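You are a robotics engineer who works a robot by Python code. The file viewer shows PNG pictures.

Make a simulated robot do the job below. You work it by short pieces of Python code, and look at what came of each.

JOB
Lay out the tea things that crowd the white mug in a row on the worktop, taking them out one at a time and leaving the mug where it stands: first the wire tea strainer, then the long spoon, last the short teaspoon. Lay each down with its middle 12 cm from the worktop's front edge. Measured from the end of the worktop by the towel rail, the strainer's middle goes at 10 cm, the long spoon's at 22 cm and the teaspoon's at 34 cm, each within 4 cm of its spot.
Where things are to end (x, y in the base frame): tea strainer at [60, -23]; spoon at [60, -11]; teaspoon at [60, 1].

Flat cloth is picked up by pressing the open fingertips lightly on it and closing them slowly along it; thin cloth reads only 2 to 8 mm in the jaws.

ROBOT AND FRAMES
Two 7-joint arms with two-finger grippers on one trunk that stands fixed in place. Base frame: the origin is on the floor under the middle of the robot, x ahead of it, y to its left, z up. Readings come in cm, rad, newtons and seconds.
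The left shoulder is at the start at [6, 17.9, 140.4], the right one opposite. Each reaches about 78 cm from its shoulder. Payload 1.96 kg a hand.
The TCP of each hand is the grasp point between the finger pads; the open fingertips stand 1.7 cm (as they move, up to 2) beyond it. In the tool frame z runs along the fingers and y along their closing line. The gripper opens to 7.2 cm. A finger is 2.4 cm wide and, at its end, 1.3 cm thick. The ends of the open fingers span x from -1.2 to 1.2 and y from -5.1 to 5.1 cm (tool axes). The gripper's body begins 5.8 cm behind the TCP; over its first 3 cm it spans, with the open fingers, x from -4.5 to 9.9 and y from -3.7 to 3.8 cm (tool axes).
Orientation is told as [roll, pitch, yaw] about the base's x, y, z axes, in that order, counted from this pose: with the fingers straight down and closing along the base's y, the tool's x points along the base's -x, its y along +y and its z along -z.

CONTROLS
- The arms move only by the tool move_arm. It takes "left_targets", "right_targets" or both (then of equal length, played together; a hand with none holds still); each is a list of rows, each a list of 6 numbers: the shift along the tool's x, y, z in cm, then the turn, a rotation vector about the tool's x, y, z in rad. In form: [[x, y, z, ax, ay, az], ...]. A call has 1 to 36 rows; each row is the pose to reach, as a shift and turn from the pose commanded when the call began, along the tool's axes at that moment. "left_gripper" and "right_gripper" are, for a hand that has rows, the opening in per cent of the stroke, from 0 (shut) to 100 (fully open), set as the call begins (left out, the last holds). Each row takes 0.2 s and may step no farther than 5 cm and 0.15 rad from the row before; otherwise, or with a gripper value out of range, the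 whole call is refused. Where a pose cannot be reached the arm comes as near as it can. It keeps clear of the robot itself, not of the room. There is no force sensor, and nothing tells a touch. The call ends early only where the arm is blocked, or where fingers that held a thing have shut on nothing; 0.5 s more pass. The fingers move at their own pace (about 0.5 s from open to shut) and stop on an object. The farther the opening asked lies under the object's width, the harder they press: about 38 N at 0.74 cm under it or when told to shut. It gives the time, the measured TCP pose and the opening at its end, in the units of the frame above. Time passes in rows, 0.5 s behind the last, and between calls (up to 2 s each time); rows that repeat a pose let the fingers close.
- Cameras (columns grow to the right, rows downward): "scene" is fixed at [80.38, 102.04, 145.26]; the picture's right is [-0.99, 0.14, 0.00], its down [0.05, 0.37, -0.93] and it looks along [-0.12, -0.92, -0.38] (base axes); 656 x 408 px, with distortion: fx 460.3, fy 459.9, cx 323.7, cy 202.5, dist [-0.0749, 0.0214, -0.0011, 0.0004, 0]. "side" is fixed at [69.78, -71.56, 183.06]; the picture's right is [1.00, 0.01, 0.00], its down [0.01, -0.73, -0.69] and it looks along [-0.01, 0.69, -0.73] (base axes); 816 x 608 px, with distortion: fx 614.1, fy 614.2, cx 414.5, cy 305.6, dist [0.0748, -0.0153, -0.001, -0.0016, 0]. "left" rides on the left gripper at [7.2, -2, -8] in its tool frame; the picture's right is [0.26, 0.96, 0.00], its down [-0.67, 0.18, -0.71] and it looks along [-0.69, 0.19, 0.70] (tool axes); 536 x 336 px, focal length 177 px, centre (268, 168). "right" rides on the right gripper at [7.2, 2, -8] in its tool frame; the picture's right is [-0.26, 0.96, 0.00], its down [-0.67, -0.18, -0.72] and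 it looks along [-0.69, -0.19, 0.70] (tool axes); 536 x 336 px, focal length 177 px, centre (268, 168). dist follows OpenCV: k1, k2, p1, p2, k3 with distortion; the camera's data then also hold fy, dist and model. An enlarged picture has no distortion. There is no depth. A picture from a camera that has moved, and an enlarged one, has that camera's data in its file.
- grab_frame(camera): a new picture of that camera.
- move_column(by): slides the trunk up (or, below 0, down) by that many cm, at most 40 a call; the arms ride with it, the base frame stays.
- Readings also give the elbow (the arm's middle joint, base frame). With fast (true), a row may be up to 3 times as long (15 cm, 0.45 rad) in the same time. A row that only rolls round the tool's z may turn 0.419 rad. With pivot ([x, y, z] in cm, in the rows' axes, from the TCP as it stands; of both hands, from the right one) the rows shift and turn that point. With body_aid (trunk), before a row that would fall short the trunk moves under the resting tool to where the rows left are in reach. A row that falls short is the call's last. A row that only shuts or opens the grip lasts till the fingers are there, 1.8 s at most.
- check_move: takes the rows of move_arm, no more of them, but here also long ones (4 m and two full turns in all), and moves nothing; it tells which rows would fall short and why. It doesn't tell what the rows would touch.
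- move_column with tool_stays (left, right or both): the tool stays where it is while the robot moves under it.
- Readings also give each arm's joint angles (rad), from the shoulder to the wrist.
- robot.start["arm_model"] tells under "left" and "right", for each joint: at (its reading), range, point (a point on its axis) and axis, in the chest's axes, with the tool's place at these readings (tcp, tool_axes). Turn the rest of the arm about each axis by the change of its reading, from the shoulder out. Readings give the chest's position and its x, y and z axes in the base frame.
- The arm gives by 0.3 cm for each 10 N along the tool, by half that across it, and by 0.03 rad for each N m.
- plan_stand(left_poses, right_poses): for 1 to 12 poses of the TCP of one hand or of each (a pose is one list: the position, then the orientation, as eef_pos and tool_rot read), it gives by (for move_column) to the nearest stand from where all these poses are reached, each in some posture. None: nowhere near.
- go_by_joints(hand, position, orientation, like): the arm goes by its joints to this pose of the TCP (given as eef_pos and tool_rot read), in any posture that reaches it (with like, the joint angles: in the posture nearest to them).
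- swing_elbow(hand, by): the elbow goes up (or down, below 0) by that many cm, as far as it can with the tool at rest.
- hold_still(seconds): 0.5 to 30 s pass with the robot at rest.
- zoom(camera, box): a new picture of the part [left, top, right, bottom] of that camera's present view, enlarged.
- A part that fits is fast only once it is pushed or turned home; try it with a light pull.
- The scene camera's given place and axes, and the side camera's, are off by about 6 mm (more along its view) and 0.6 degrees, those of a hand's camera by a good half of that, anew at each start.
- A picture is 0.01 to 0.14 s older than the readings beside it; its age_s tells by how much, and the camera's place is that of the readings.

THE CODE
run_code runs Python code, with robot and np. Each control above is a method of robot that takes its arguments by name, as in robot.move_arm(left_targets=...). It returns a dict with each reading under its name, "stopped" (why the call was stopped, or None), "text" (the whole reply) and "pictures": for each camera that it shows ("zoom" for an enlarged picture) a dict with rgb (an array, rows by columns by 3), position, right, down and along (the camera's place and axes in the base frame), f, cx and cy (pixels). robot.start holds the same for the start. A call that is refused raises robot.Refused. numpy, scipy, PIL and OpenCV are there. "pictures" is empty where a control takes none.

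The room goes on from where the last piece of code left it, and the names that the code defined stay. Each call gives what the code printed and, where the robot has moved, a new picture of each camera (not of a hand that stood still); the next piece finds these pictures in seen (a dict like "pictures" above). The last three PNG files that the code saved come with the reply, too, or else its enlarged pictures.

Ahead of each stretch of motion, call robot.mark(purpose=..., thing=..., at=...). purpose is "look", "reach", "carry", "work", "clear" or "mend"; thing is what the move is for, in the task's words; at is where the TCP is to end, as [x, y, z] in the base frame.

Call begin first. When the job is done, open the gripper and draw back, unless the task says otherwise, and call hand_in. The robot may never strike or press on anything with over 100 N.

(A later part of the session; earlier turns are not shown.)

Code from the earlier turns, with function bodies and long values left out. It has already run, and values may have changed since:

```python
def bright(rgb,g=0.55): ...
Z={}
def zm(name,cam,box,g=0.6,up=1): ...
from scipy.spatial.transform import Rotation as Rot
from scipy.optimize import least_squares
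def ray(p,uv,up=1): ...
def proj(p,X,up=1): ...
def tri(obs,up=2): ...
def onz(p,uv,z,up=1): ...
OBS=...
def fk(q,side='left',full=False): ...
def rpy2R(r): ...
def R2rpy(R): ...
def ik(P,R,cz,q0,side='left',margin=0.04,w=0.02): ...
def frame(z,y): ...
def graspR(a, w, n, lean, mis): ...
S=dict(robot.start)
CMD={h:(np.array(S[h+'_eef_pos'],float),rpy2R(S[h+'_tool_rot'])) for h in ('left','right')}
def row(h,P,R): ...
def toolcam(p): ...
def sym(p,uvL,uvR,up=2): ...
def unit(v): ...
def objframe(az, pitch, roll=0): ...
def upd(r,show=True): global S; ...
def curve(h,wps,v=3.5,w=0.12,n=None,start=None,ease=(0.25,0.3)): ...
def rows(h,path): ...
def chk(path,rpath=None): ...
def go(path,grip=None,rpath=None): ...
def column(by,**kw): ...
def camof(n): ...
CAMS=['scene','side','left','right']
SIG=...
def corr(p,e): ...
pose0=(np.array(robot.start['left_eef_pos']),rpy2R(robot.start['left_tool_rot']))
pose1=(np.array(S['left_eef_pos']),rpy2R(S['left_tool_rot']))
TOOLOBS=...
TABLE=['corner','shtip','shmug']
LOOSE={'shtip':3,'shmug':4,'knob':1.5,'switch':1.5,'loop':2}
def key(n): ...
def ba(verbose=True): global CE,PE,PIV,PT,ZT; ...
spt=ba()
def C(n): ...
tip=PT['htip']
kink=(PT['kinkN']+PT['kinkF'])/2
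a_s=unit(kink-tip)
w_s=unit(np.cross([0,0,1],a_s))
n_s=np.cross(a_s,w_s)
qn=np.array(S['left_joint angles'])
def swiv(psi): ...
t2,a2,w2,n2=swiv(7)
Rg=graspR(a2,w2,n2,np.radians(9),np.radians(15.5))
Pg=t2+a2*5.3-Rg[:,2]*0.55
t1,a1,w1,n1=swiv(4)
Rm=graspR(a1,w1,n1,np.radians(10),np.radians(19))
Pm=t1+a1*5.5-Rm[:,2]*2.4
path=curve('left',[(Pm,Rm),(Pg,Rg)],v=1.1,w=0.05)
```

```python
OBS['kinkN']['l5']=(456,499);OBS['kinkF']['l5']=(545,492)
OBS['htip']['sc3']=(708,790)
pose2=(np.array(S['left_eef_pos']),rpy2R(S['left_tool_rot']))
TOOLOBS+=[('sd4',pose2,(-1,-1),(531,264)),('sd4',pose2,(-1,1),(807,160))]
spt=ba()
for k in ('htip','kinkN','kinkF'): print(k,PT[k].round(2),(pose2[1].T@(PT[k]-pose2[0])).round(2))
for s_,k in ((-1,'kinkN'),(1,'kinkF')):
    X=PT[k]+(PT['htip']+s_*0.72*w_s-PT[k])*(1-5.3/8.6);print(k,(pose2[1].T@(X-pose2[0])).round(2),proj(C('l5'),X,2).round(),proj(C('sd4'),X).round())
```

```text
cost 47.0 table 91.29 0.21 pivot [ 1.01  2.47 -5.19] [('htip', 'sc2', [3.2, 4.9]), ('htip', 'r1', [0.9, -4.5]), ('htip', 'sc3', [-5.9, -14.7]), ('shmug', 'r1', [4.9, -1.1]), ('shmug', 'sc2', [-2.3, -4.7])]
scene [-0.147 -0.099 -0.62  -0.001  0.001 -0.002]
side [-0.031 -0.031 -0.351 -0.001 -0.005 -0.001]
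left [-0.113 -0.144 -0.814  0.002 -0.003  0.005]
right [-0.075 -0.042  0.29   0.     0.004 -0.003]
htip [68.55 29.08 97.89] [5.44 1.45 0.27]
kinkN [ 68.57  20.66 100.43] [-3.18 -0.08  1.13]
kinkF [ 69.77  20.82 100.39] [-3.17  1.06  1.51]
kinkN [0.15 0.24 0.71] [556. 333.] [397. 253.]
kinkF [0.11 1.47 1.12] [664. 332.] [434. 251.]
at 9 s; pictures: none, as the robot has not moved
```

```python
for k,n in (('kinkN','l5'),('kinkF','l5'),('htip','sc3')): OBS[k].pop(n)
OBS['kinkN2']={'l5':(456,499),'sd4':(802,598)};OBS['kinkF2']={'l5':(545,492),'sd4':(873,590)}
OBS['htip2']={'sc3':(708,790),'sd4':(803,408)}
zm('l6','left',[255,70,355,132],g=0.6,up=2)
zm('sd5','side',[385,220,453,271],g=0.5,up=2)
zm('l7','left',[255,130,345,186],g=0.4,up=2)
spt=ba()
for k in ('htip','htip2','kinkN','kinkN2','kinkF','kinkF2'): print(k,PT[k].round(2),(pose2[1].T@(PT[k]-pose2[0])).round(2))
for s_,k in ((-1,'kinkN2'),(1,'kinkF2')):
    X=PT[k]+(PT['htip2']+s_*0.72*w_s-PT[k])*(1-5.3/8.6);print(k,(pose2[1].T@(X-pose2[0])).round(2),proj(C('l7'),X,2).round(),proj(C('sd5'),X,2).round())
```

```text
l6 (336, 536, 3) 948.3 69.7 527.1 [ 62.29  32.87 103.38]
sd5 (606, 816, 3) 7309.0 354.3 1016.5 [ 69.78 -71.56 183.06]
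l7 (336, 536, 3) 1053.7 77.4 227.6 [ 62.29  32.87 103.38]
cost 25.5 table 91.33 0.21 pivot [ 1.    2.46 -5.18] [('shmug', 'r1', [5.2, -1.7]), ('shmug', 'sc2', [-3.1, -5.5])]
scene [-0.05  -0.158 -0.621 -0.001 -0.    -0.002]
side [-0.073 -0.03  -0.141 -0.001 -0.004 -0.001]
left [-0.129 -0.181 -0.68   0.001 -0.004  0.006]
right [-0.03  -0.041  0.38  -0.     0.004 -0.003]
htip [68.57 28.99 97.97] [5.33 1.47 0.24]
htip2 [68.4  28.8  97.47] [5.39 1.13 0.69]
kinkN [ 68.59  20.63 100.48] [-3.22 -0.06  1.11]
kinkN2 [ 68.5   20.63 100.24] [-3.11 -0.21  1.28]
kinkF [ 69.77  20.79 100.44] [-3.22  1.07  1.48]
kinkF2 [ 69.68  20.84 100.23] [-3.07  0.94  1.61]
kinkN2 [0.17 0.04 0.97] [197. 281.] [734. 690.]
kinkF2 [0.16 1.28 1.34] [392. 281.] [882. 679.]
at 9 s; pictures: l6.png, sd5.png, l7.png
```

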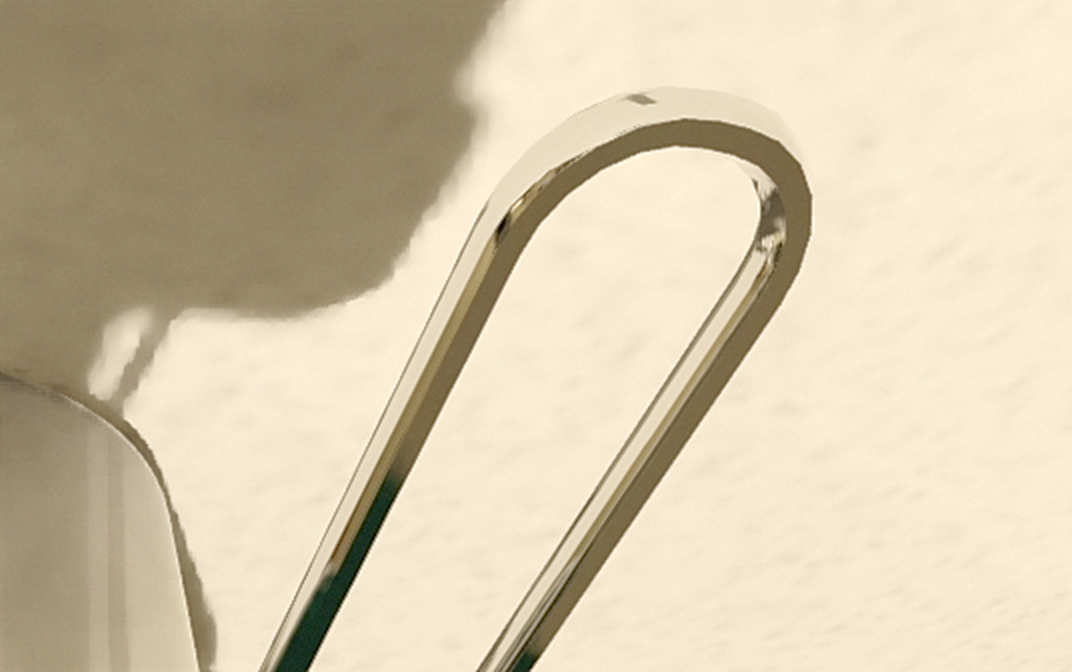

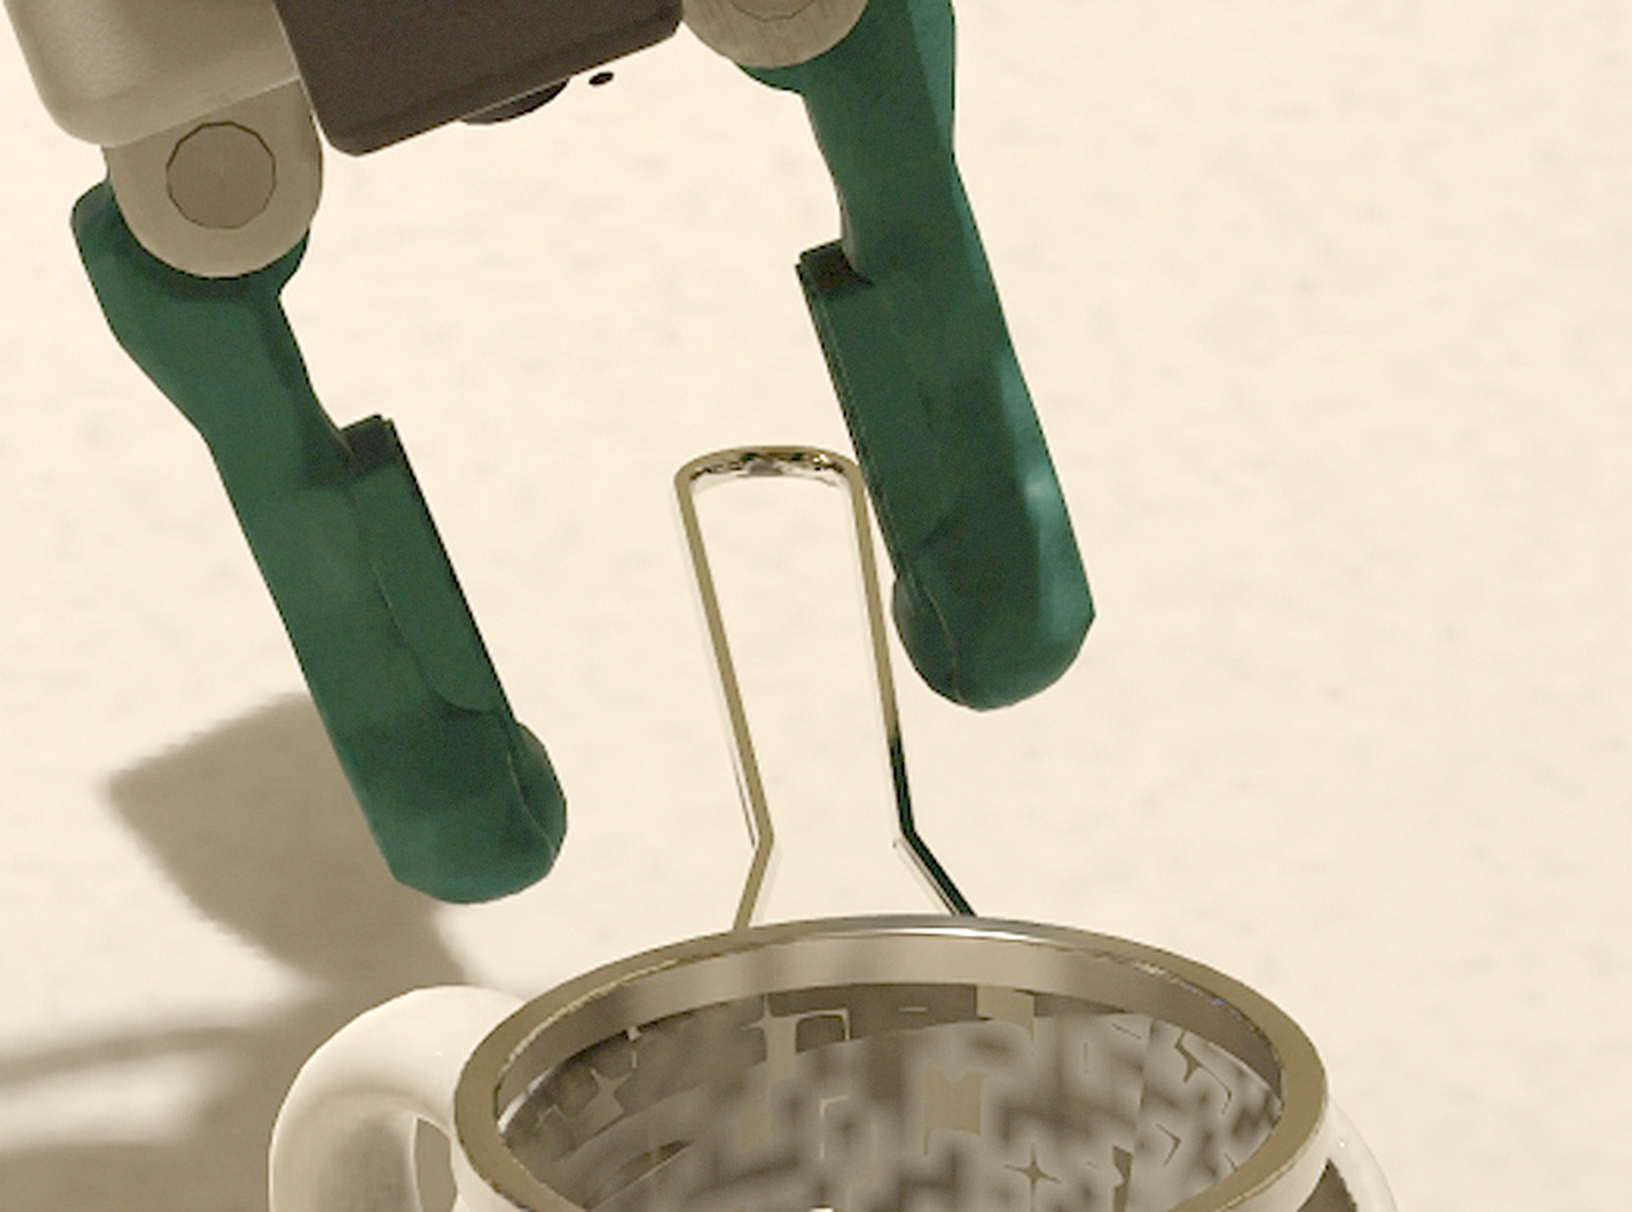

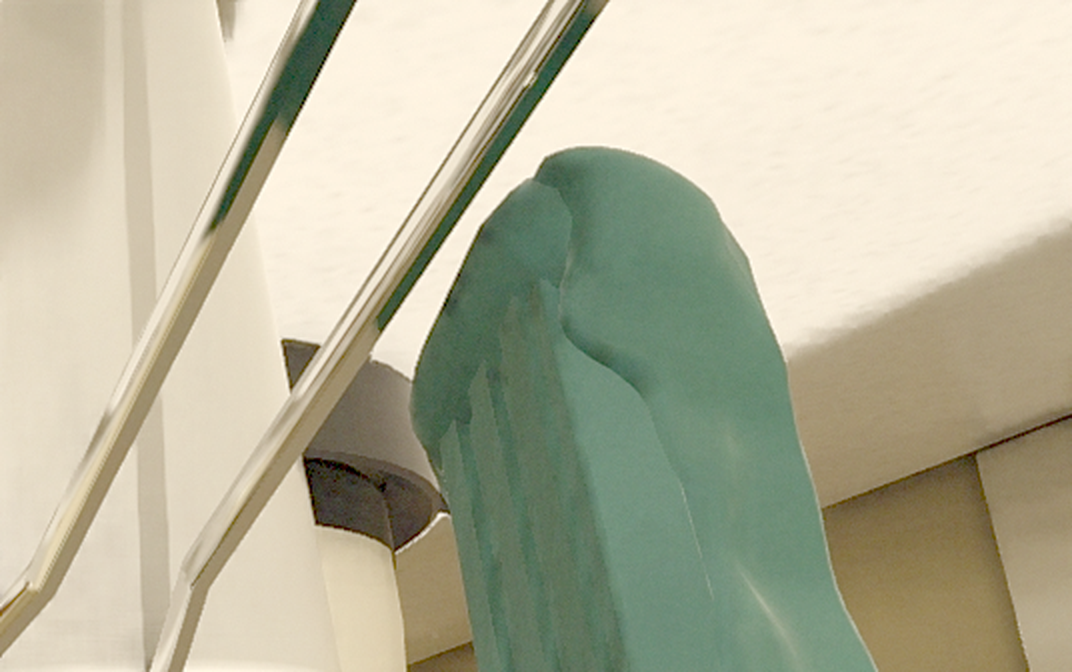

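```python
P,R=CMD['left']
R2=Rot.from_rotvec(a2*np.radians(1.0)).as_matrix()@R
print(R[:,2],R2[:,2])
path=[(P+R@[0,0.27,0.12],R2),(P+R@[0,0.3,0.5],R2),(P+R@[0,0.3,0.75],R2)]
robot.mark(purpose="reach",thing="wire tea strainer",at=[float(x) for x in path[-1][0]])
if chk(path):
    go(path)
    go([path[-1]],8)
zm('l8','left',[190,70,370,230],g=0.5,up=2)
zm('sd6','side',[350,205,486,307],g=0.5,up=2)
zm('sc4','scene',[275,210,395,295],g=0.5,up=2)
```

```text
[ 0.34142629 -0.36263907 -0.86713378] [ 0.35741107 -0.35806563 -0.8625812 ]
3 rows: every row is in reach
t 10.3 stopped None L [68.32, 23.94, 99.5] [0.3, -0.444, -1.419] w 3.2 q [0.36, 1.351, 0.38, 0.67, 0.133, 0.892, -1.742] chest [0.33, 0.0, 122.49]
 reading-cmd [-0.12  0.12  0.08] [-0.004  0.004  0.002]
t 11.2 stopped None L [68.37, 23.93, 99.51] [0.302, -0.436, -1.421] w 0.61 q [0.354, 1.349, 0.375, 0.668, 0.127, 0.89, -1.737] chest [0.32, 0.0, 122.49]
 reading-cmd [-0.07  0.11  0.09] [0.004 0.004 0.001]
l8 (336, 536, 3) 371.5 242.8 205.8 [ 62.85  32.64 102.81]
sd6 (606, 816, 3) 3654.5 386.9 597.1 [ 69.78 -71.56 183.06]
sc4 (412, 656, 3) 2214.3 273.2 -36.3 [ 80.38 102.04 145.26]
at 11 s; pictures: scene, left, side, l8.png, sd6.png, sc4.png
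```

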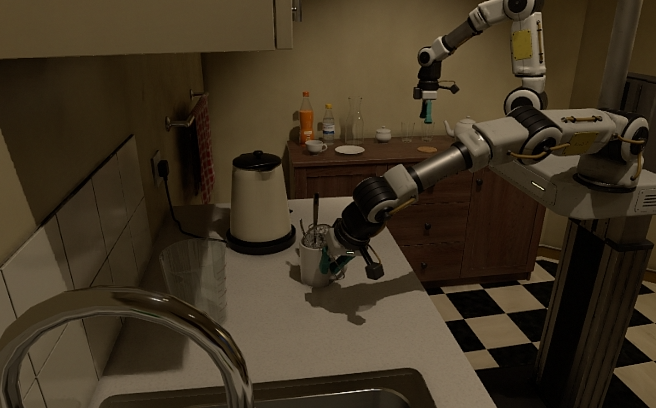

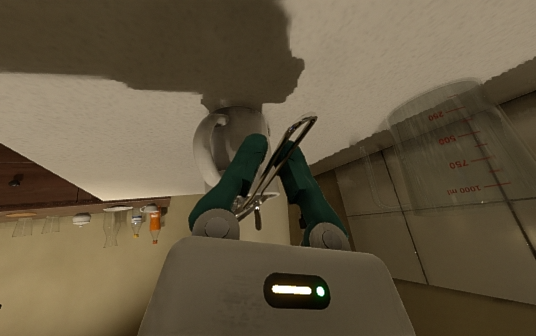

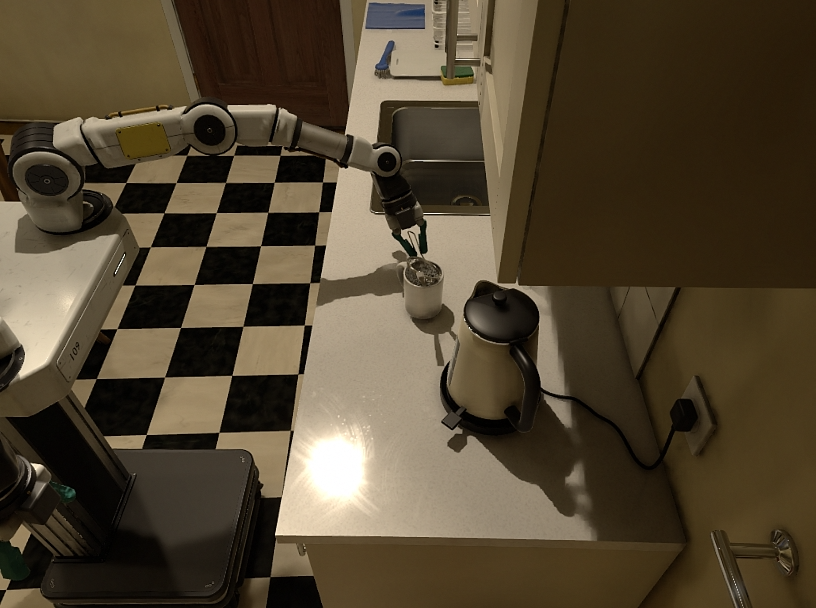

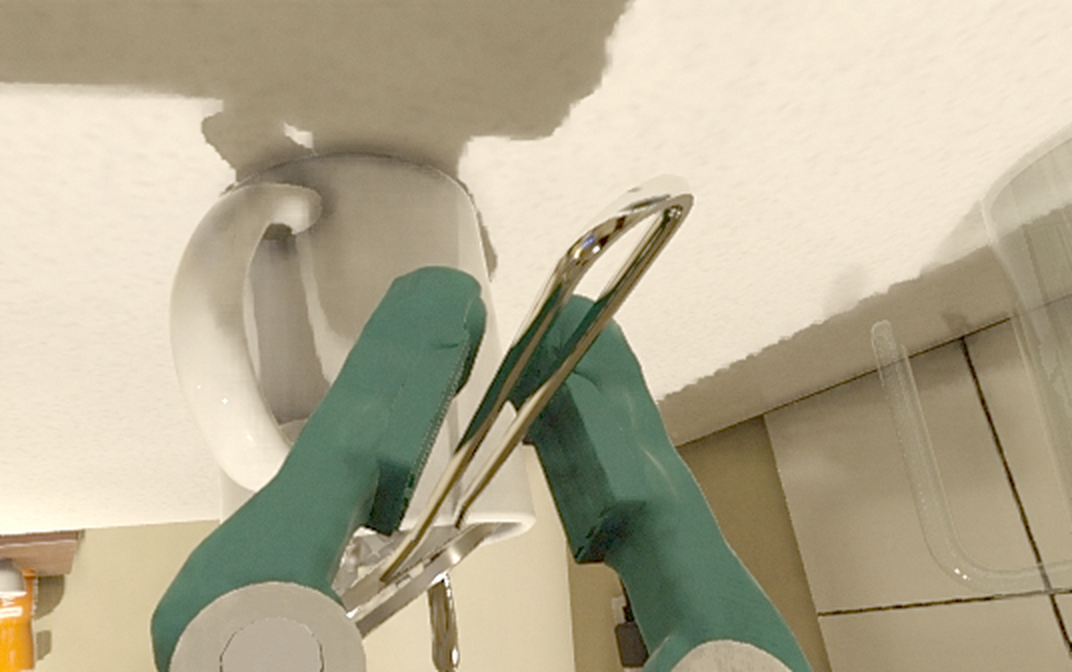

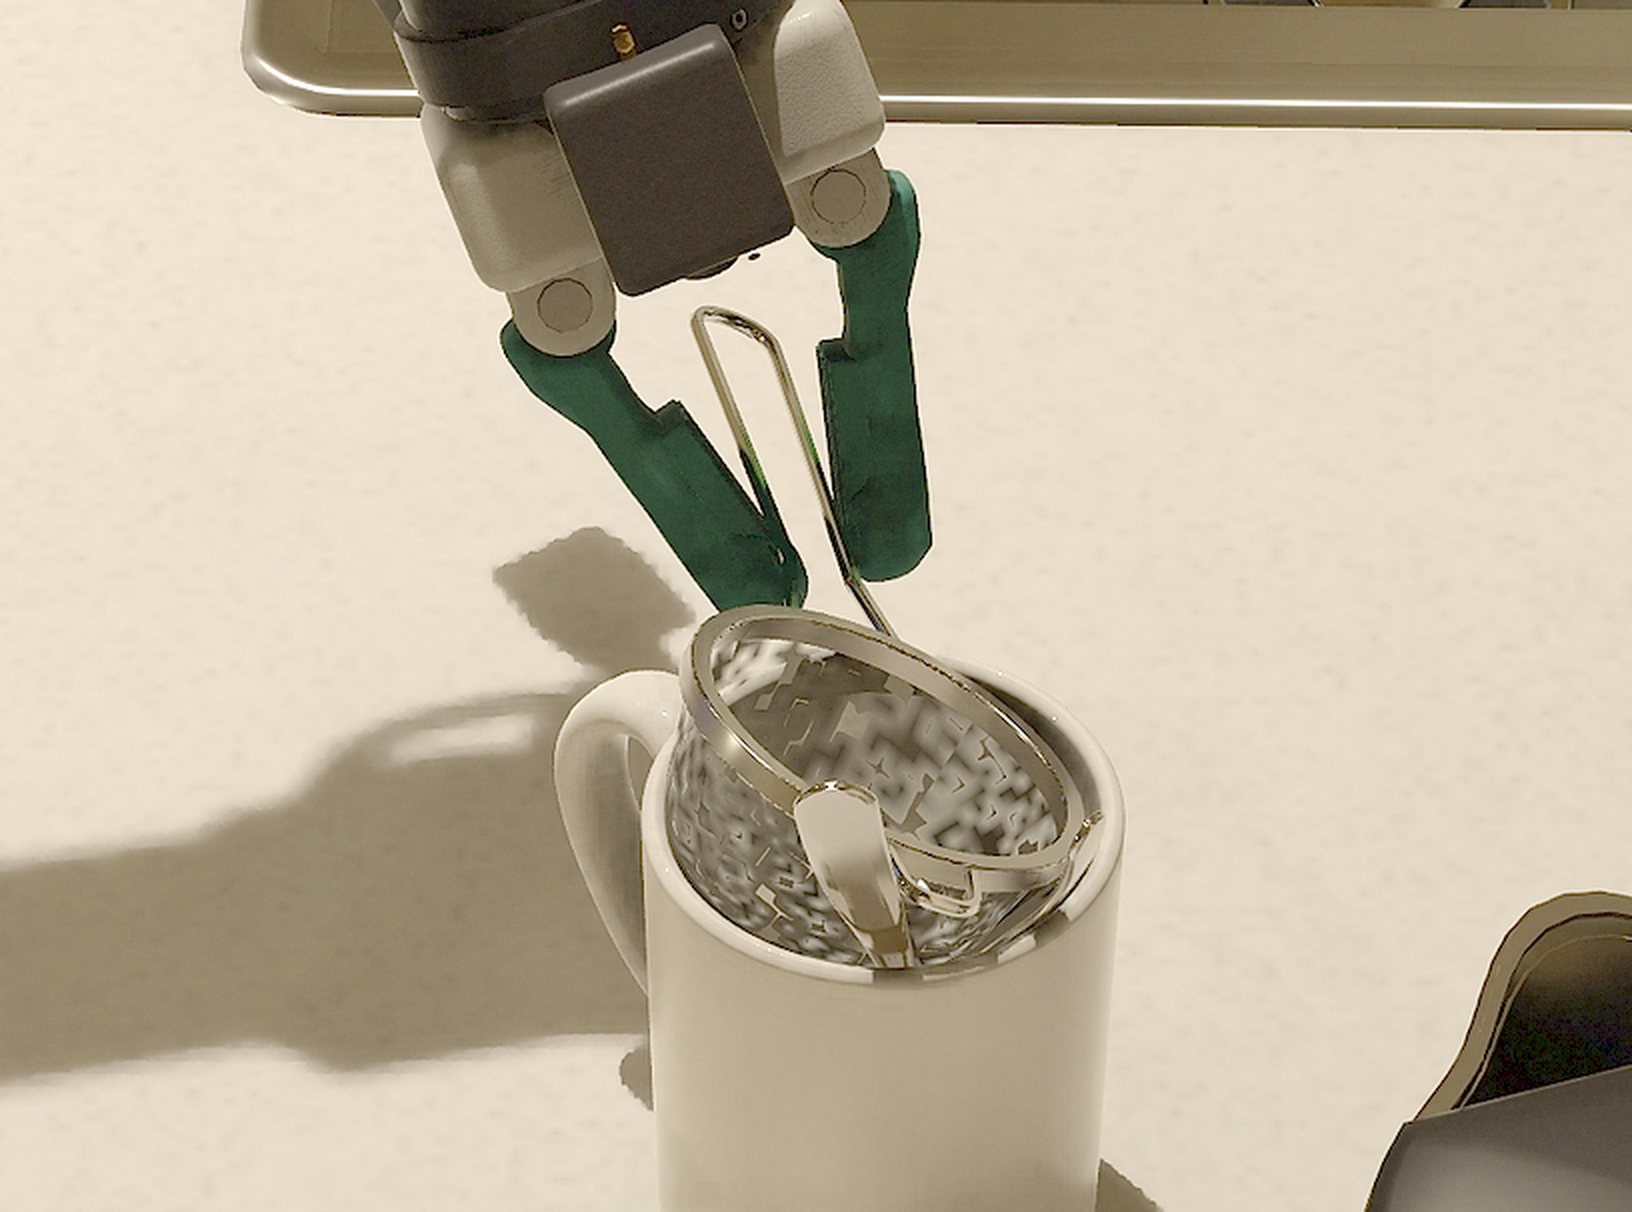

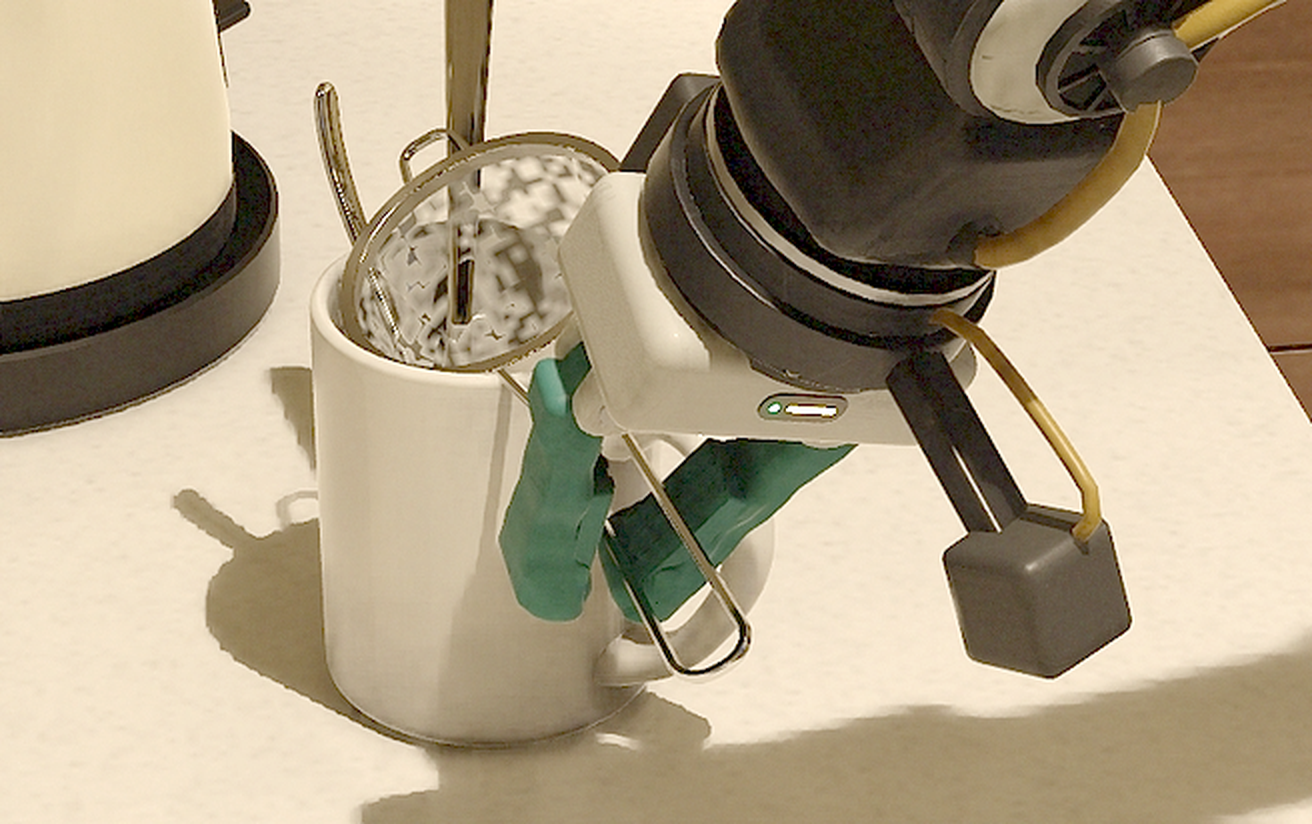

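```python
r=robot.grab_frame(camera='left');print(r['text'])
zm('l9','left',[215,108,335,228],g=0.5,up=3)
zm('sd7','side',[385,222,453,273],g=0.5,up=2)
zm('sc5','scene',[300,235,370,287],g=0.5,up=2)
```

```text
taken
l9 (336, 536, 3) 495.4 248.4 168.0 [ 62.85  32.64 102.81]
sd7 (606, 816, 3) 7309.0 354.3 993.0 [ 69.78 -71.56 183.06]
sc5 (412, 656, 3) 3621.7 238.4 -256.3 [ 80.38 102.04 145.26]
at 11 s; pictures: l9.png, sd7.png, sc5.png
```

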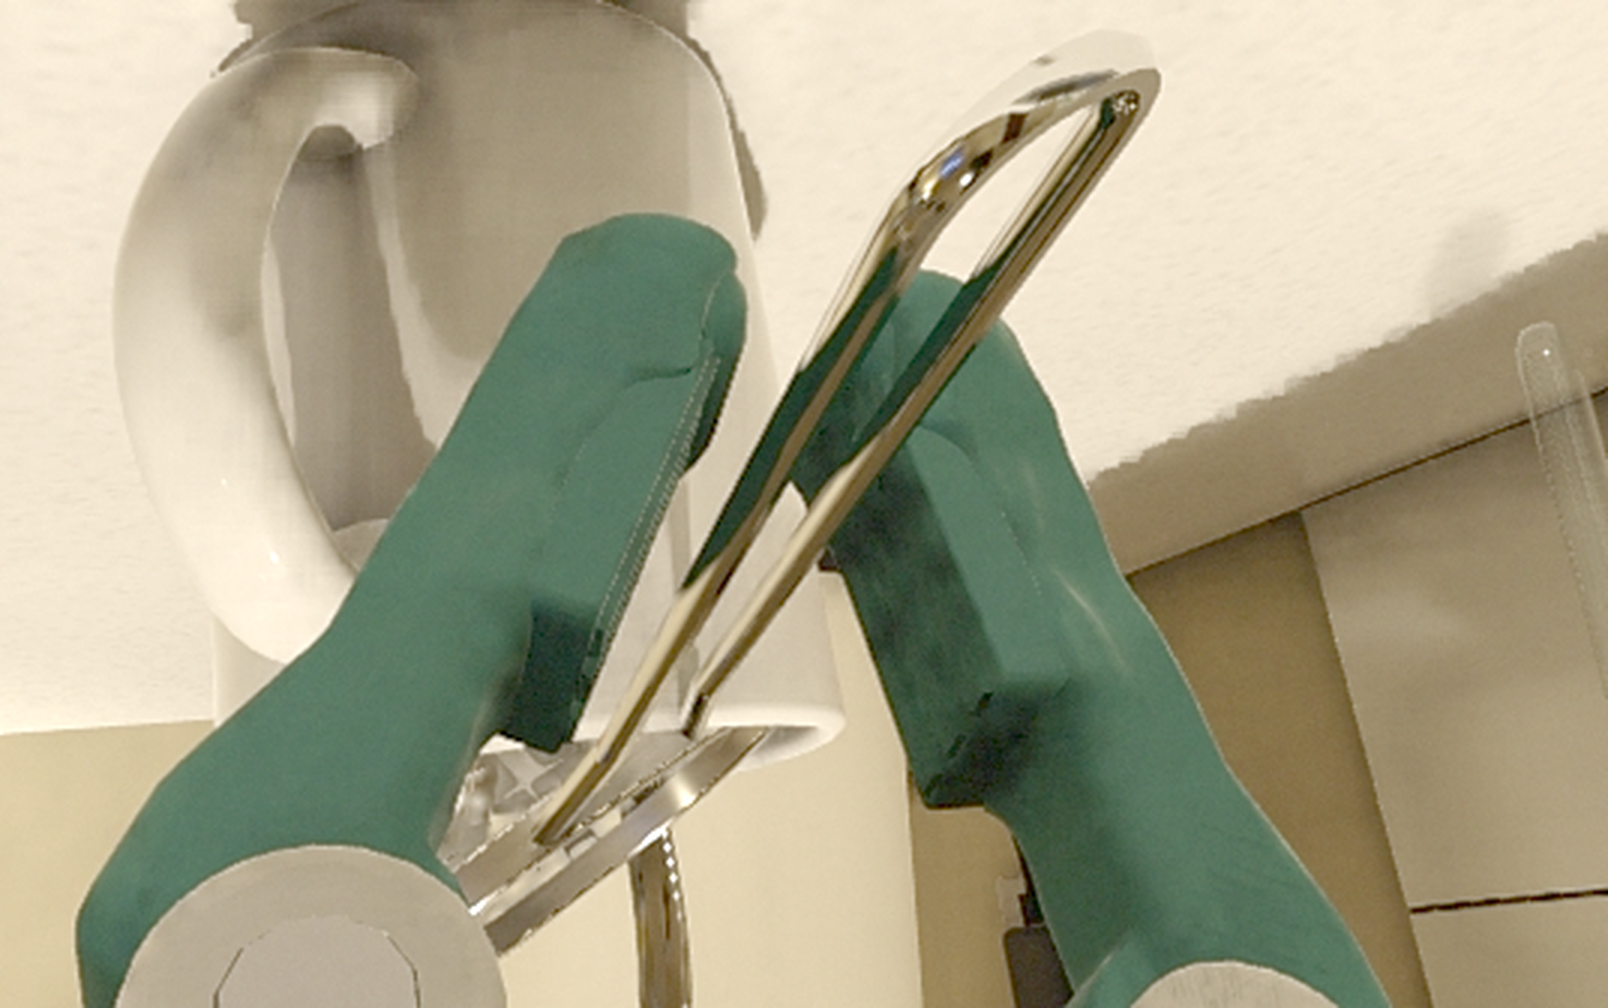

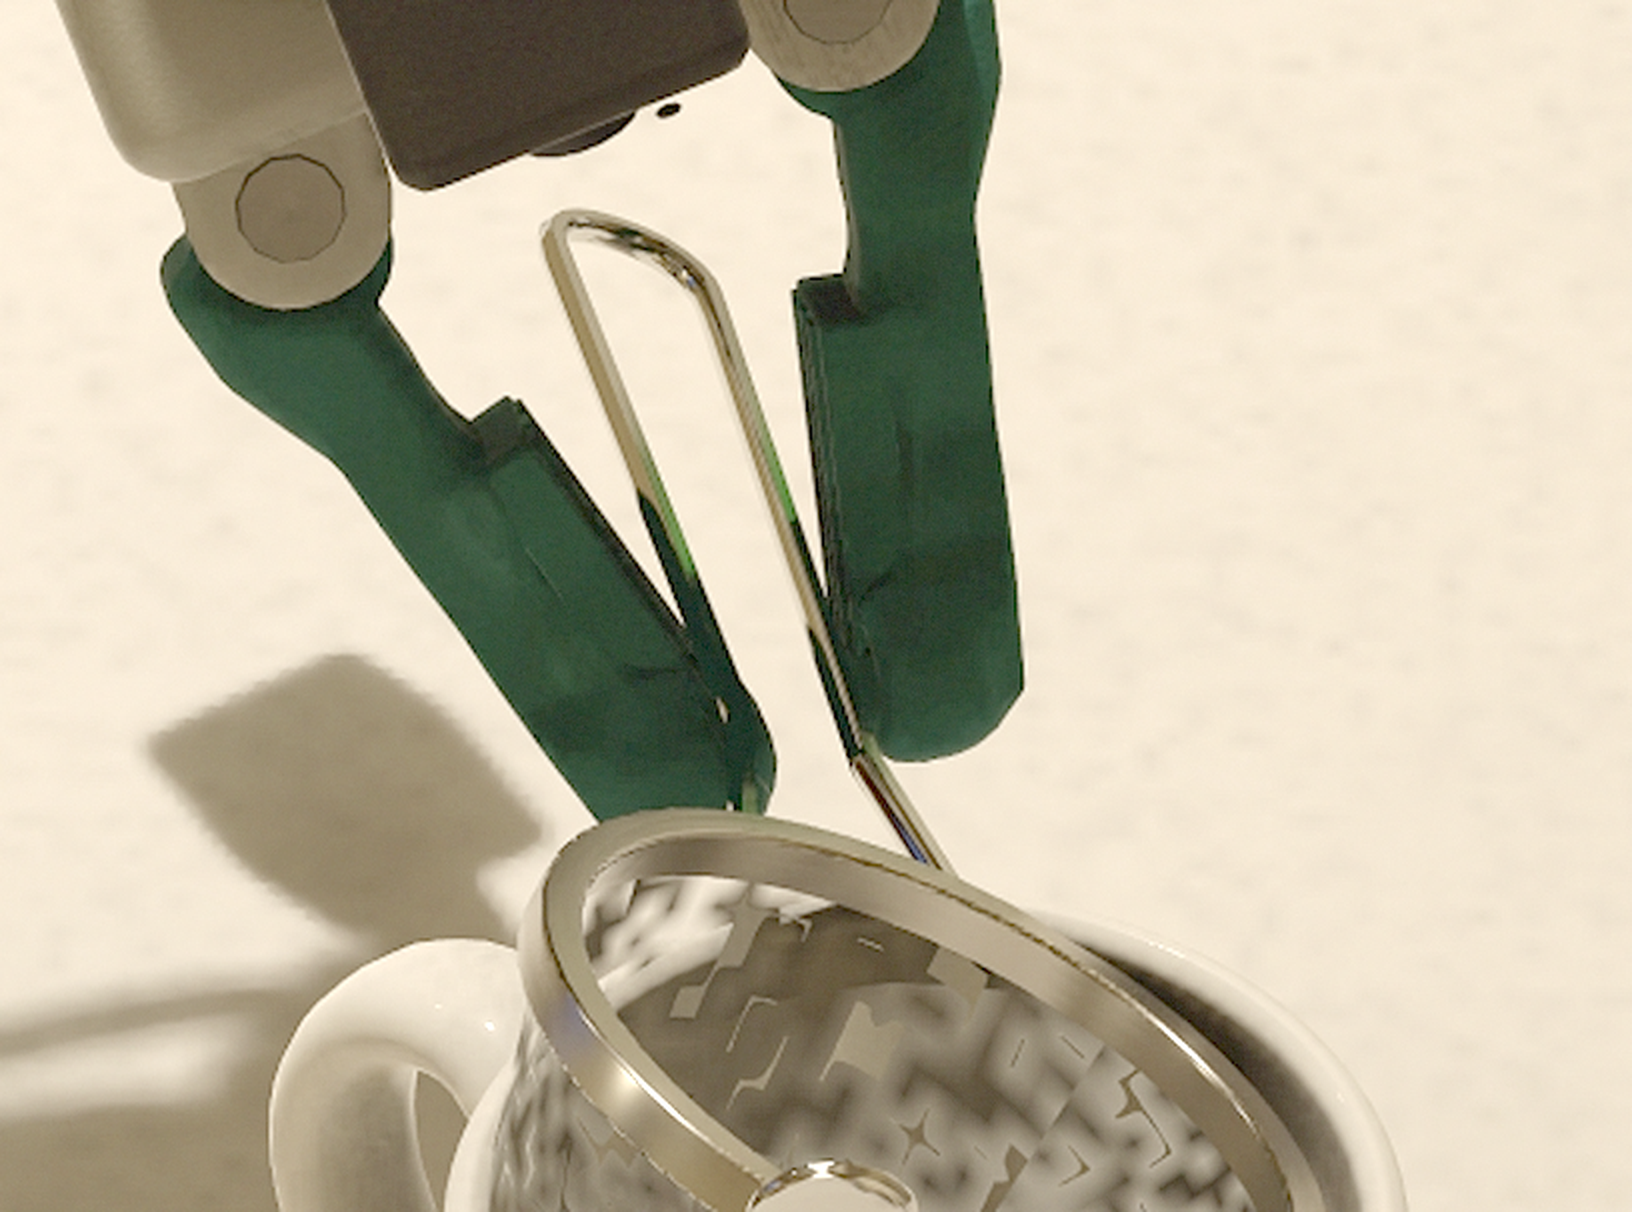

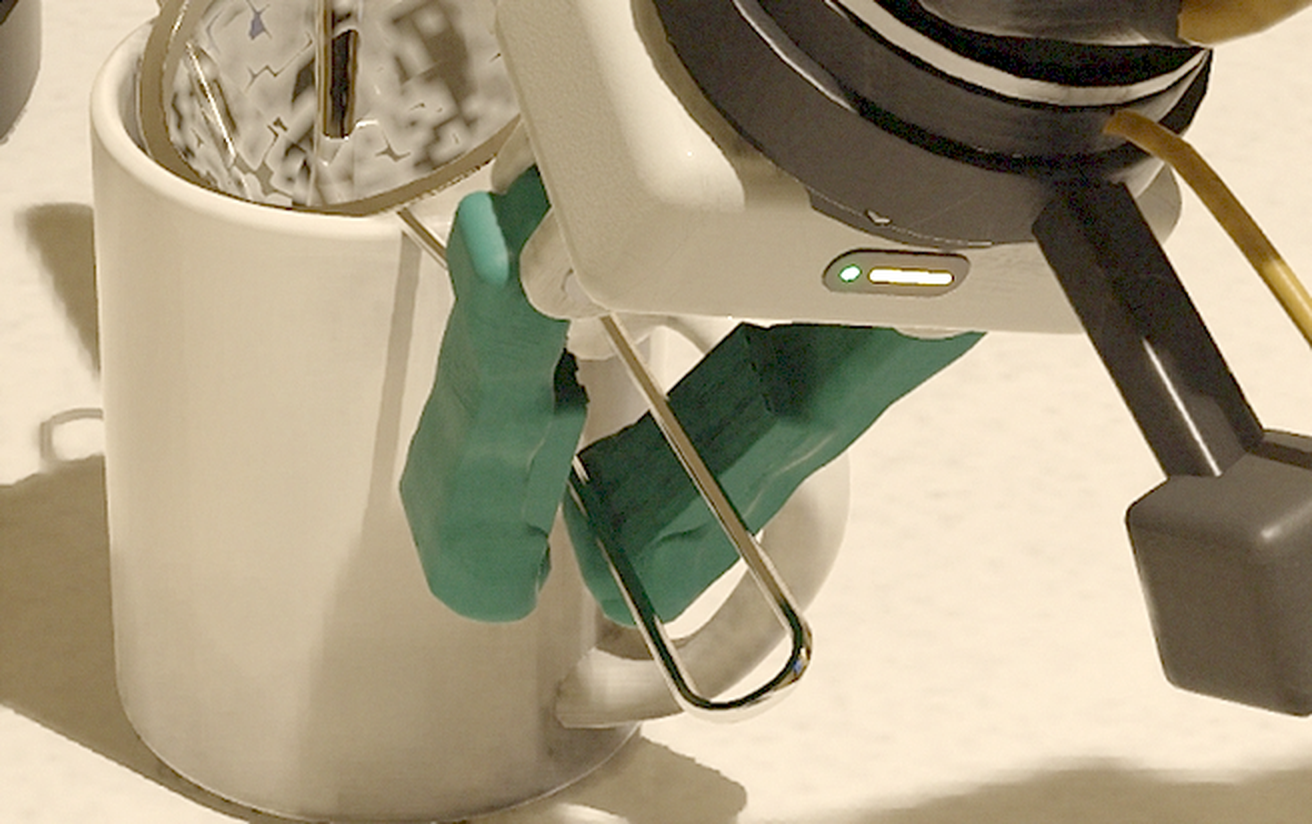

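```python
pose3=(np.array(S['left_eef_pos']),rpy2R(S['left_tool_rot']))
def u32(u,v): return ((u+.5)*2/3-.5,(v+.5)*2/3-.5)
OBS['kinkN3']={'l9':u32(606,757),'sd7':(735,705)};LOOSE['kinkN3']=3
OBS['kinkF3']={'l9':u32(703,692),'sd7':(862,755)};LOOSE['kinkF3']=2
OBS['htip3']={'l9':u32(1040,110),'sd7':(630,232),'sc5':(765,700)};LOOSE['htip3']=4
OBS['loop3']={'sc4':(420,139),'sd6':(940,908)};LOOSE['loop3']=3
TOOLOBS+=[('sd6',pose3,(-1,-1),(565,305)),('sd6',pose3,(-1,1),(838,195))]
spt=ba()
T=lambda X,pose: (pose[1].T@(X-pose[0])).round(2)
for k in ('htip3','kinkN3','kinkF3','loop3'): print(k,PT[k].round(2),T(PT[k],pose3))
w3=unit(PT['kinkF3']-PT['kinkN3']);print('w',w3,pose3[1].T@w3)
for s_,k in ((-1,'kinkN3'),(1,'kinkF3')):
  for fr in (0.25,0.38,0.51):
    X=PT[k]+(PT['htip3']+s_*0.72*w3-PT[k])*fr;print(k,T(X,pose3),proj(C('l9'),X,3).round(),proj(C('sd7'),X,2).round())
# pad corners
def tric(obs):
    A=np.zeros((3,3));b=np.zeros(3);rs=[]
    for n,uv in obs.items():
        c=C(n);o,d=ray(c,uv,2);M=np.eye(3)-np.outer(d,d);A+=M;b+=M@o;rs.append((o,M))
    X=np.linalg.solve(A,b)
    return X,[round(float(np.linalg.norm(M@(X-o))),2) for o,M in rs]
for nm,o in {'farheel+x':{'l9':u32(1000,686),'sd7':(795,285)},'farheel-x':{'l9':u32(925,800),'sd7':(810,325)},'nearheel+x':{'l9':u32(618,612),'sd7':(517,398),'sc5':(772,415)},'nearheel-x':{'l9':u32(572,742),'sd7':(533,440)}}.items():
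    X,e=tric(o);print(nm,T(X,pose3),e)
```

```text
cost 30.0 table 91.35 0.21 pivot [ 1.03  2.46 -5.16] [('tea', 'sd1', [-4.2, 2.3]), ('shmug', 'r1', [4.8, -1.7]), ('shmug', 'sc2', [-3.1, -4.9]), ('htip3', 'l9', [7.0, -1.4]), ('htip3', 'sd7', [-12.8, 5.2]), ('htip3', 'sc5', [-6.2, -6.1]), ('loop3', 'sc4', [4.3, -0.3])]
scene [-0.039 -0.173 -0.494 -0.001 -0.    -0.001]
side [-0.052 -0.068 -0.12  -0.001 -0.005 -0.002]
left [-0.123 -0.212 -0.676  0.001 -0.004  0.005]
right [-0.023 -0.038  0.379 -0.     0.004 -0.003]
htip3 [67.05 28.89 99.43] [ 4.66  0.08 -2.15]
kinkN3 [ 68.23  20.75 101.14] [-3.52 -0.53 -0.33]
kinkF3 [ 69.31  20.75 100.6 ] [-3.43  0.32  0.52]
loop3 [ 70.83  10.75 102.62] [-13.46  -0.4    2.85]
w [ 8.92847391e-01  8.13463818e-04 -4.50358608e-01] [0.07014296 0.70495519 0.70577485]
kinkN3 [-1.49 -0.51 -0.92] [651. 675.] [686. 576.]
kinkN3 [-0.43 -0.49 -1.22] [682. 622.] [661. 510.]
kinkN3 [ 0.63 -0.48 -1.52] [719. 559.] [636. 445.]
kinkF3 [-1.4   0.39 -0.02] [761. 601.] [818. 627.]
kinkF3 [-0.34  0.42 -0.3 ] [802. 544.] [795. 562.]
kinkF3 [ 0.72  0.46 -0.58] [849. 476.] [773. 499.]
farheel+x [ 0.76  1.34 -2.31] [0.04, 0.04]
farheel-x [-0.58  1.31 -2.33] [0.04, 0.04]
nearheel+x [ 0.7  -1.24 -2.32] [0.14, 0.05, 0.12]
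nearheel-x [-0.59 -1.24 -2.29] [0.05, 0.05]
at 11 s; pictures: none, as the robot has not moved
```

```python
def hand_pts(gap):
    pts={}
    def box(x,y,z,n=5): return np.array([[a,b,c] for a in np.linspace(*x,n) for b in np.linspace(*y,n) for c in np.linspace(*z,n)])
    def cyl(r,z): return np.array([[r*np.cos(t),r*np.sin(t),c] for t in np.linspace(0,2*np.pi,24) for c in np.linspace(*z,6)])
    pts['palm']=box((-2.3,2.3),(-3.8,3.8),(-8.5,-5.8),7);pts['box']=box((-4.5,-2.2),(-1.9,1.9),(-9.4,-5.8))
    pts['flange']=cyl(3.8,(-12,-8.5));pts['wrist']=cyl(4.8,(-23,-13))
    g=np.random.default_rng(0).normal(size=(200,3));g/=np.linalg.norm(g,axis=1)[:,None]
    pts['cam']=np.array([8.1,-2.25,-8.9])+2.1*g
    ang=np.arcsin((gap/2+0.68-2.46)/6.45)
    for s,nm in ((-1,'f-'),(1,'f+')):
        L=[]
        for l,hw in ((0,1),(1.5,.8),(3,.8),(4.5,.85),(5.5,1.1),(6.45,1.2)):
            cy,cz=2.46+l*np.sin(ang),-5.16+l*np.cos(ang)
            L+=[[x,s*(cy+0.7*np.cos(t)),cz+0.7*np.sin(t)] for x in (-hw,0,hw) for t in np.linspace(0,2*np.pi,17)]
        pts[nm]=np.array(L)
    return pts
def table_clear(P,R,gap):
    out={}
    for k,X in hand_pts(gap).items():
        W=P+X@R.T;dx=np.maximum(48-W[:,0],0);dy=np.maximum(-32.8-W[:,1],0);dz=W[:,2]-ZT
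        d=np.where((dx>0)|(dy>0),np.sqrt(dx**2+dy**2+np.maximum(dz,0)**2),dz);out[k]=round(float(d.min()),1)
    return out
for lean in (20,30):
  for az in (140,150,160):
    for rho in (20,30,40):
        a,w,n=objframe(az,5);R=graspR(a,w,n,np.radians(lean),np.radians(90-rho))
        G=np.array([60,-23,0])-a*4.5+w*1.0;G[2]=ZT+2.5;P=G-R[:,2]*1.15
        q,e=ik(P,R,122.4,np.array([-0.7,1.5,0,0.6,0,0.3,-0.8]),margin=0.02)
        q2,e2=ik(P,R,112,np.array([-0.7,1.5,0,0.6,0,0.3,-0.8]),margin=0.02)
        print(lean,az,rho,round(e,2),round(e2,2),q2.round(2),table_clear(P,R,1.2))
```

```text
20 140 20 3.56 1.91 [-1.33  1.67 -1.25  0.77  0.    0.94  0.37] {'palm': 0.5, 'box': 3.2, 'flange': 1.7, 'wrist': 3.8, 'cam': 2.0, 'f-': 0.4, 'f+': 2.8}
20 140 30 1.81 0.58 [-1.26  1.57 -1.11  0.73  0.    0.94  0.34] {'palm': 1.7, 'box': 4.5, 'flange': 3.3, 'wrist': 5.8, 'cam': 2.7, 'f-': 0.4, 'f+': 2.6}
20 140 40 0.29 0.0 [-1.17  1.39 -0.78  0.77 -0.24  0.89  0.38] {'palm': 2.9, 'box': 5.7, 'flange': 4.9, 'wrist': 7.7, 'cam': 3.4, 'f-': 0.5, 'f+': 2.4}
20 150 20 7.3 6.04 [-1.38  1.63 -1.22  0.9   0.    0.94  0.41] {'palm': 0.5, 'box': 3.2, 'flange': 1.7, 'wrist': 3.1, 'cam': 2.7, 'f-': 0.4, 'f+': 2.8}
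20 150 30 5.29 4.45 [-1.32  1.53 -1.1   0.86  0.    0.94  0.41] {'palm': 1.7, 'box': 4.5, 'flange': 3.3, 'wrist': 5.3, 'cam': 3.3, 'f-': 0.4, 'f+': 2.6}
20 150 40 3.36 2.9 [-1.25  1.45 -0.97  0.81  0.    0.94  0.4 ] {'palm': 2.9, 'box': 5.7, 'flange': 4.9, 'wrist': 7.4, 'cam': 4.0, 'f-': 0.5, 'f+': 2.4}
20 160 20 11.23 10.3 [-1.42  1.59 -1.19  0.99  0.    0.94  0.45] {'palm': 0.5, 'box': 3.2, 'flange': 1.7, 'wrist': 2.4, 'cam': 2.8, 'f-': 0.4, 'f+': 2.8}
20 160 30 9.0 8.48 [-1.36  1.5  -1.08  0.95  0.    0.94  0.48] {'palm': 1.7, 'box': 4.5, 'flange': 3.3, 'wrist': 4.8, 'cam': 3.4, 'f-': 0.4, 'f+': 2.6}
20 160 40 6.74 6.58 [-1.29  1.41 -0.97  0.91  0.    0.94  0.5 ] {'palm': 2.9, 'box': 5.7, 'flange': 4.9, 'wrist': 7.0, 'cam': 4.2, 'f-': 0.5, 'f+': 2.4}
30 140 20 0.47 0.0 [-1.36  1.61 -1.11  0.89 -0.29  0.78  0.54] {'palm': 0.1, 'box': 3.0, 'flange': 1.4, 'wrist': 4.6, 'cam': 1.3, 'f-': 0.3, 'f+': 2.7}
30 140 30 0.0 0.0 [-1.38  1.52 -1.09  1.   -0.13  0.65  0.45] {'palm': 1.2, 'box': 4.3, 'flange': 2.9, 'wrist': 6.0, 'cam': 1.7, 'f-': 0.3, 'f+': 2.5}
30 140 40 0.0 0.0 [-1.36  1.42 -1.03  1.08 -0.01  0.55  0.34] {'palm': 2.2, 'box': 5.5, 'flange': 4.3, 'wrist': 7.5, 'cam': 2.2, 'f-': 0.4, 'f+': 2.4}
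30 150 20 3.98 2.23 [-1.36  1.69 -1.28  0.79  0.    0.94  0.44] {'palm': 0.1, 'box': 3.0, 'flange': 1.3, 'wrist': 3.9, 'cam': 2.3, 'f-': 0.3, 'f+': 2.7}
30 150 30 2.08 0.7 [-1.3   1.6  -1.16  0.74  0.    0.94  0.45] {'palm': 1.2, 'box': 4.3, 'flange': 2.8, 'wrist': 5.6, 'cam': 2.6, 'f-': 0.3, 'f+': 2.5}
30 150 40 0.29 0.0 [-1.23  1.43 -0.87  0.81 -0.23  0.87  0.53] {'palm': 2.2, 'box': 5.5, 'flange': 4.3, 'wrist': 7.3, 'cam': 3.1, 'f-': 0.4, 'f+': 2.4}
30 160 20 7.85 6.48 [-1.41  1.65 -1.25  0.91  0.    0.94  0.47] {'palm': 0.1, 'box': 3.0, 'flange': 1.3, 'wrist': 2.9, 'cam': 2.9, 'f-': 0.3, 'f+': 2.7}
30 160 30 5.75 4.75 [-1.36  1.57 -1.15  0.87  0.    0.94  0.51] {'palm': 1.2, 'box': 4.3, 'flange': 2.8, 'wrist': 4.9, 'cam': 3.2, 'f-': 0.3, 'f+': 2.5}
30 160 40 3.62 2.94 [-1.29  1.49 -1.04  0.82  0.    0.94  0.54] {'palm': 2.2, 'box': 5.5, 'flange': 4.2, 'wrist': 6.8, 'cam': 3.6, 'f-': 0.4, 'f+': 2.4}
at 11 s; pictures: none, as the robot has not moved
```

```python
k3=(PT['kinkN3']+PT['kinkF3'])/2
a3=unit(PT['loop3']-PT['htip3']);w30=unit(np.cross([0,0,1],a3));n30=np.cross(a3,w30)
G=k3-a3*2.9;print(a3,G)
P0_,R0_=CMD['left'];g0=R0_.T@(G-P0_)
R1=graspR(a3,w30,n30,np.radians(32),np.radians(52));g1=np.array([0,0,1.0])
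rv=Rot.from_matrix(R0_.T@R1).as_rotvec();print(g0,np.linalg.norm(rv))
path=[]
for u in (0.0,0.03,0.12,0.28,0.46,0.64,0.81,0.94,1.0):
    R=R0_@Rot.from_rotvec(rv*u).as_matrix();path.append((G-R@(g0+(g1-g0)*u),R))
MUG=np.array([70.05,15.35]);hd=unit([-0.727,0.686])
def mug_clear(P,R,gap):
    out={}
    for k,X in hand_pts(gap).items():
        W=P+X@R.T;d=W[:,:2]-MUG
        db=np.hypot(np.maximum(np.linalg.norm(d,axis=1)-3.95,0),np.maximum(W[:,2]-100.9,0))
        u=d@hd;v=d@[hd[1],-hd[0]]
        dh=np.sqrt(np.maximum(np.abs(u-5.5)-1.9,0)**2+np.maximum(np.abs(v)-0.75,0)**2+np.maximum(W[:,2]-99.9,0)**2)
        out[k]=round(float(np.minimum(db,dh).min()),1)
    return out
for P,R in path: print(mug_clear(P,R,3.2),min(table_clear(P,R,3.2).values()))
robot.mark(purpose="mend",thing="wire tea strainer",at=[float(x) for x in path[-1][0]])
print(chk(path))
```

```text
[ 0.20101175 -0.96479283  0.1696145 ] [ 68.19030194  23.55061005 100.37613088]
[-0.62083668 -0.04280187 -0.81798504] 0.6866312409659578
{'palm': 5.2, 'box': 5.5, 'flange': 8.0, 'wrist': 12.4, 'cam': 11.3, 'f-': 1.1, 'f+': 3.3} 5.2
{'palm': 5.3, 'box': 5.5, 'flange': 8.0, 'wrist': 12.5, 'cam': 11.3, 'f-': 1.2, 'f+': 3.3} 5.2
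{'palm': 5.3, 'box': 5.5, 'flange': 8.0, 'wrist': 12.5, 'cam': 11.4, 'f-': 1.2, 'f+': 3.3} 5.3
{'palm': 5.3, 'box': 5.6, 'flange': 8.1, 'wrist': 12.5, 'cam': 11.5, 'f-': 1.3, 'f+': 3.3} 5.4
{'palm': 5.4, 'box': 5.6, 'flange': 8.1, 'wrist': 12.5, 'cam': 11.5, 'f-': 1.3, 'f+': 3.3} 5.6
{'palm': 5.5, 'box': 5.7, 'flange': 8.2, 'wrist': 12.6, 'cam': 11.7, 'f-': 1.3, 'f+': 3.3} 5.7
{'palm': 5.6, 'box': 5.8, 'flange': 8.3, 'wrist': 12.6, 'cam': 11.8, 'f-': 1.3, 'f+': 3.3} 5.9
{'palm': 5.7, 'box': 5.8, 'flange': 8.4, 'wrist': 12.7, 'cam': 11.9, 'f-': 1.3, 'f+': 3.5} 5.9
{'palm': 5.8, 'box': 5.8, 'flange': 8.4, 'wrist': 12.8, 'cam': 11.9, 'f-': 1.3, 'f+': 3.5} 5.7
9 rows: every row is in reach
True
at 11 s; pictures: scene, side
```

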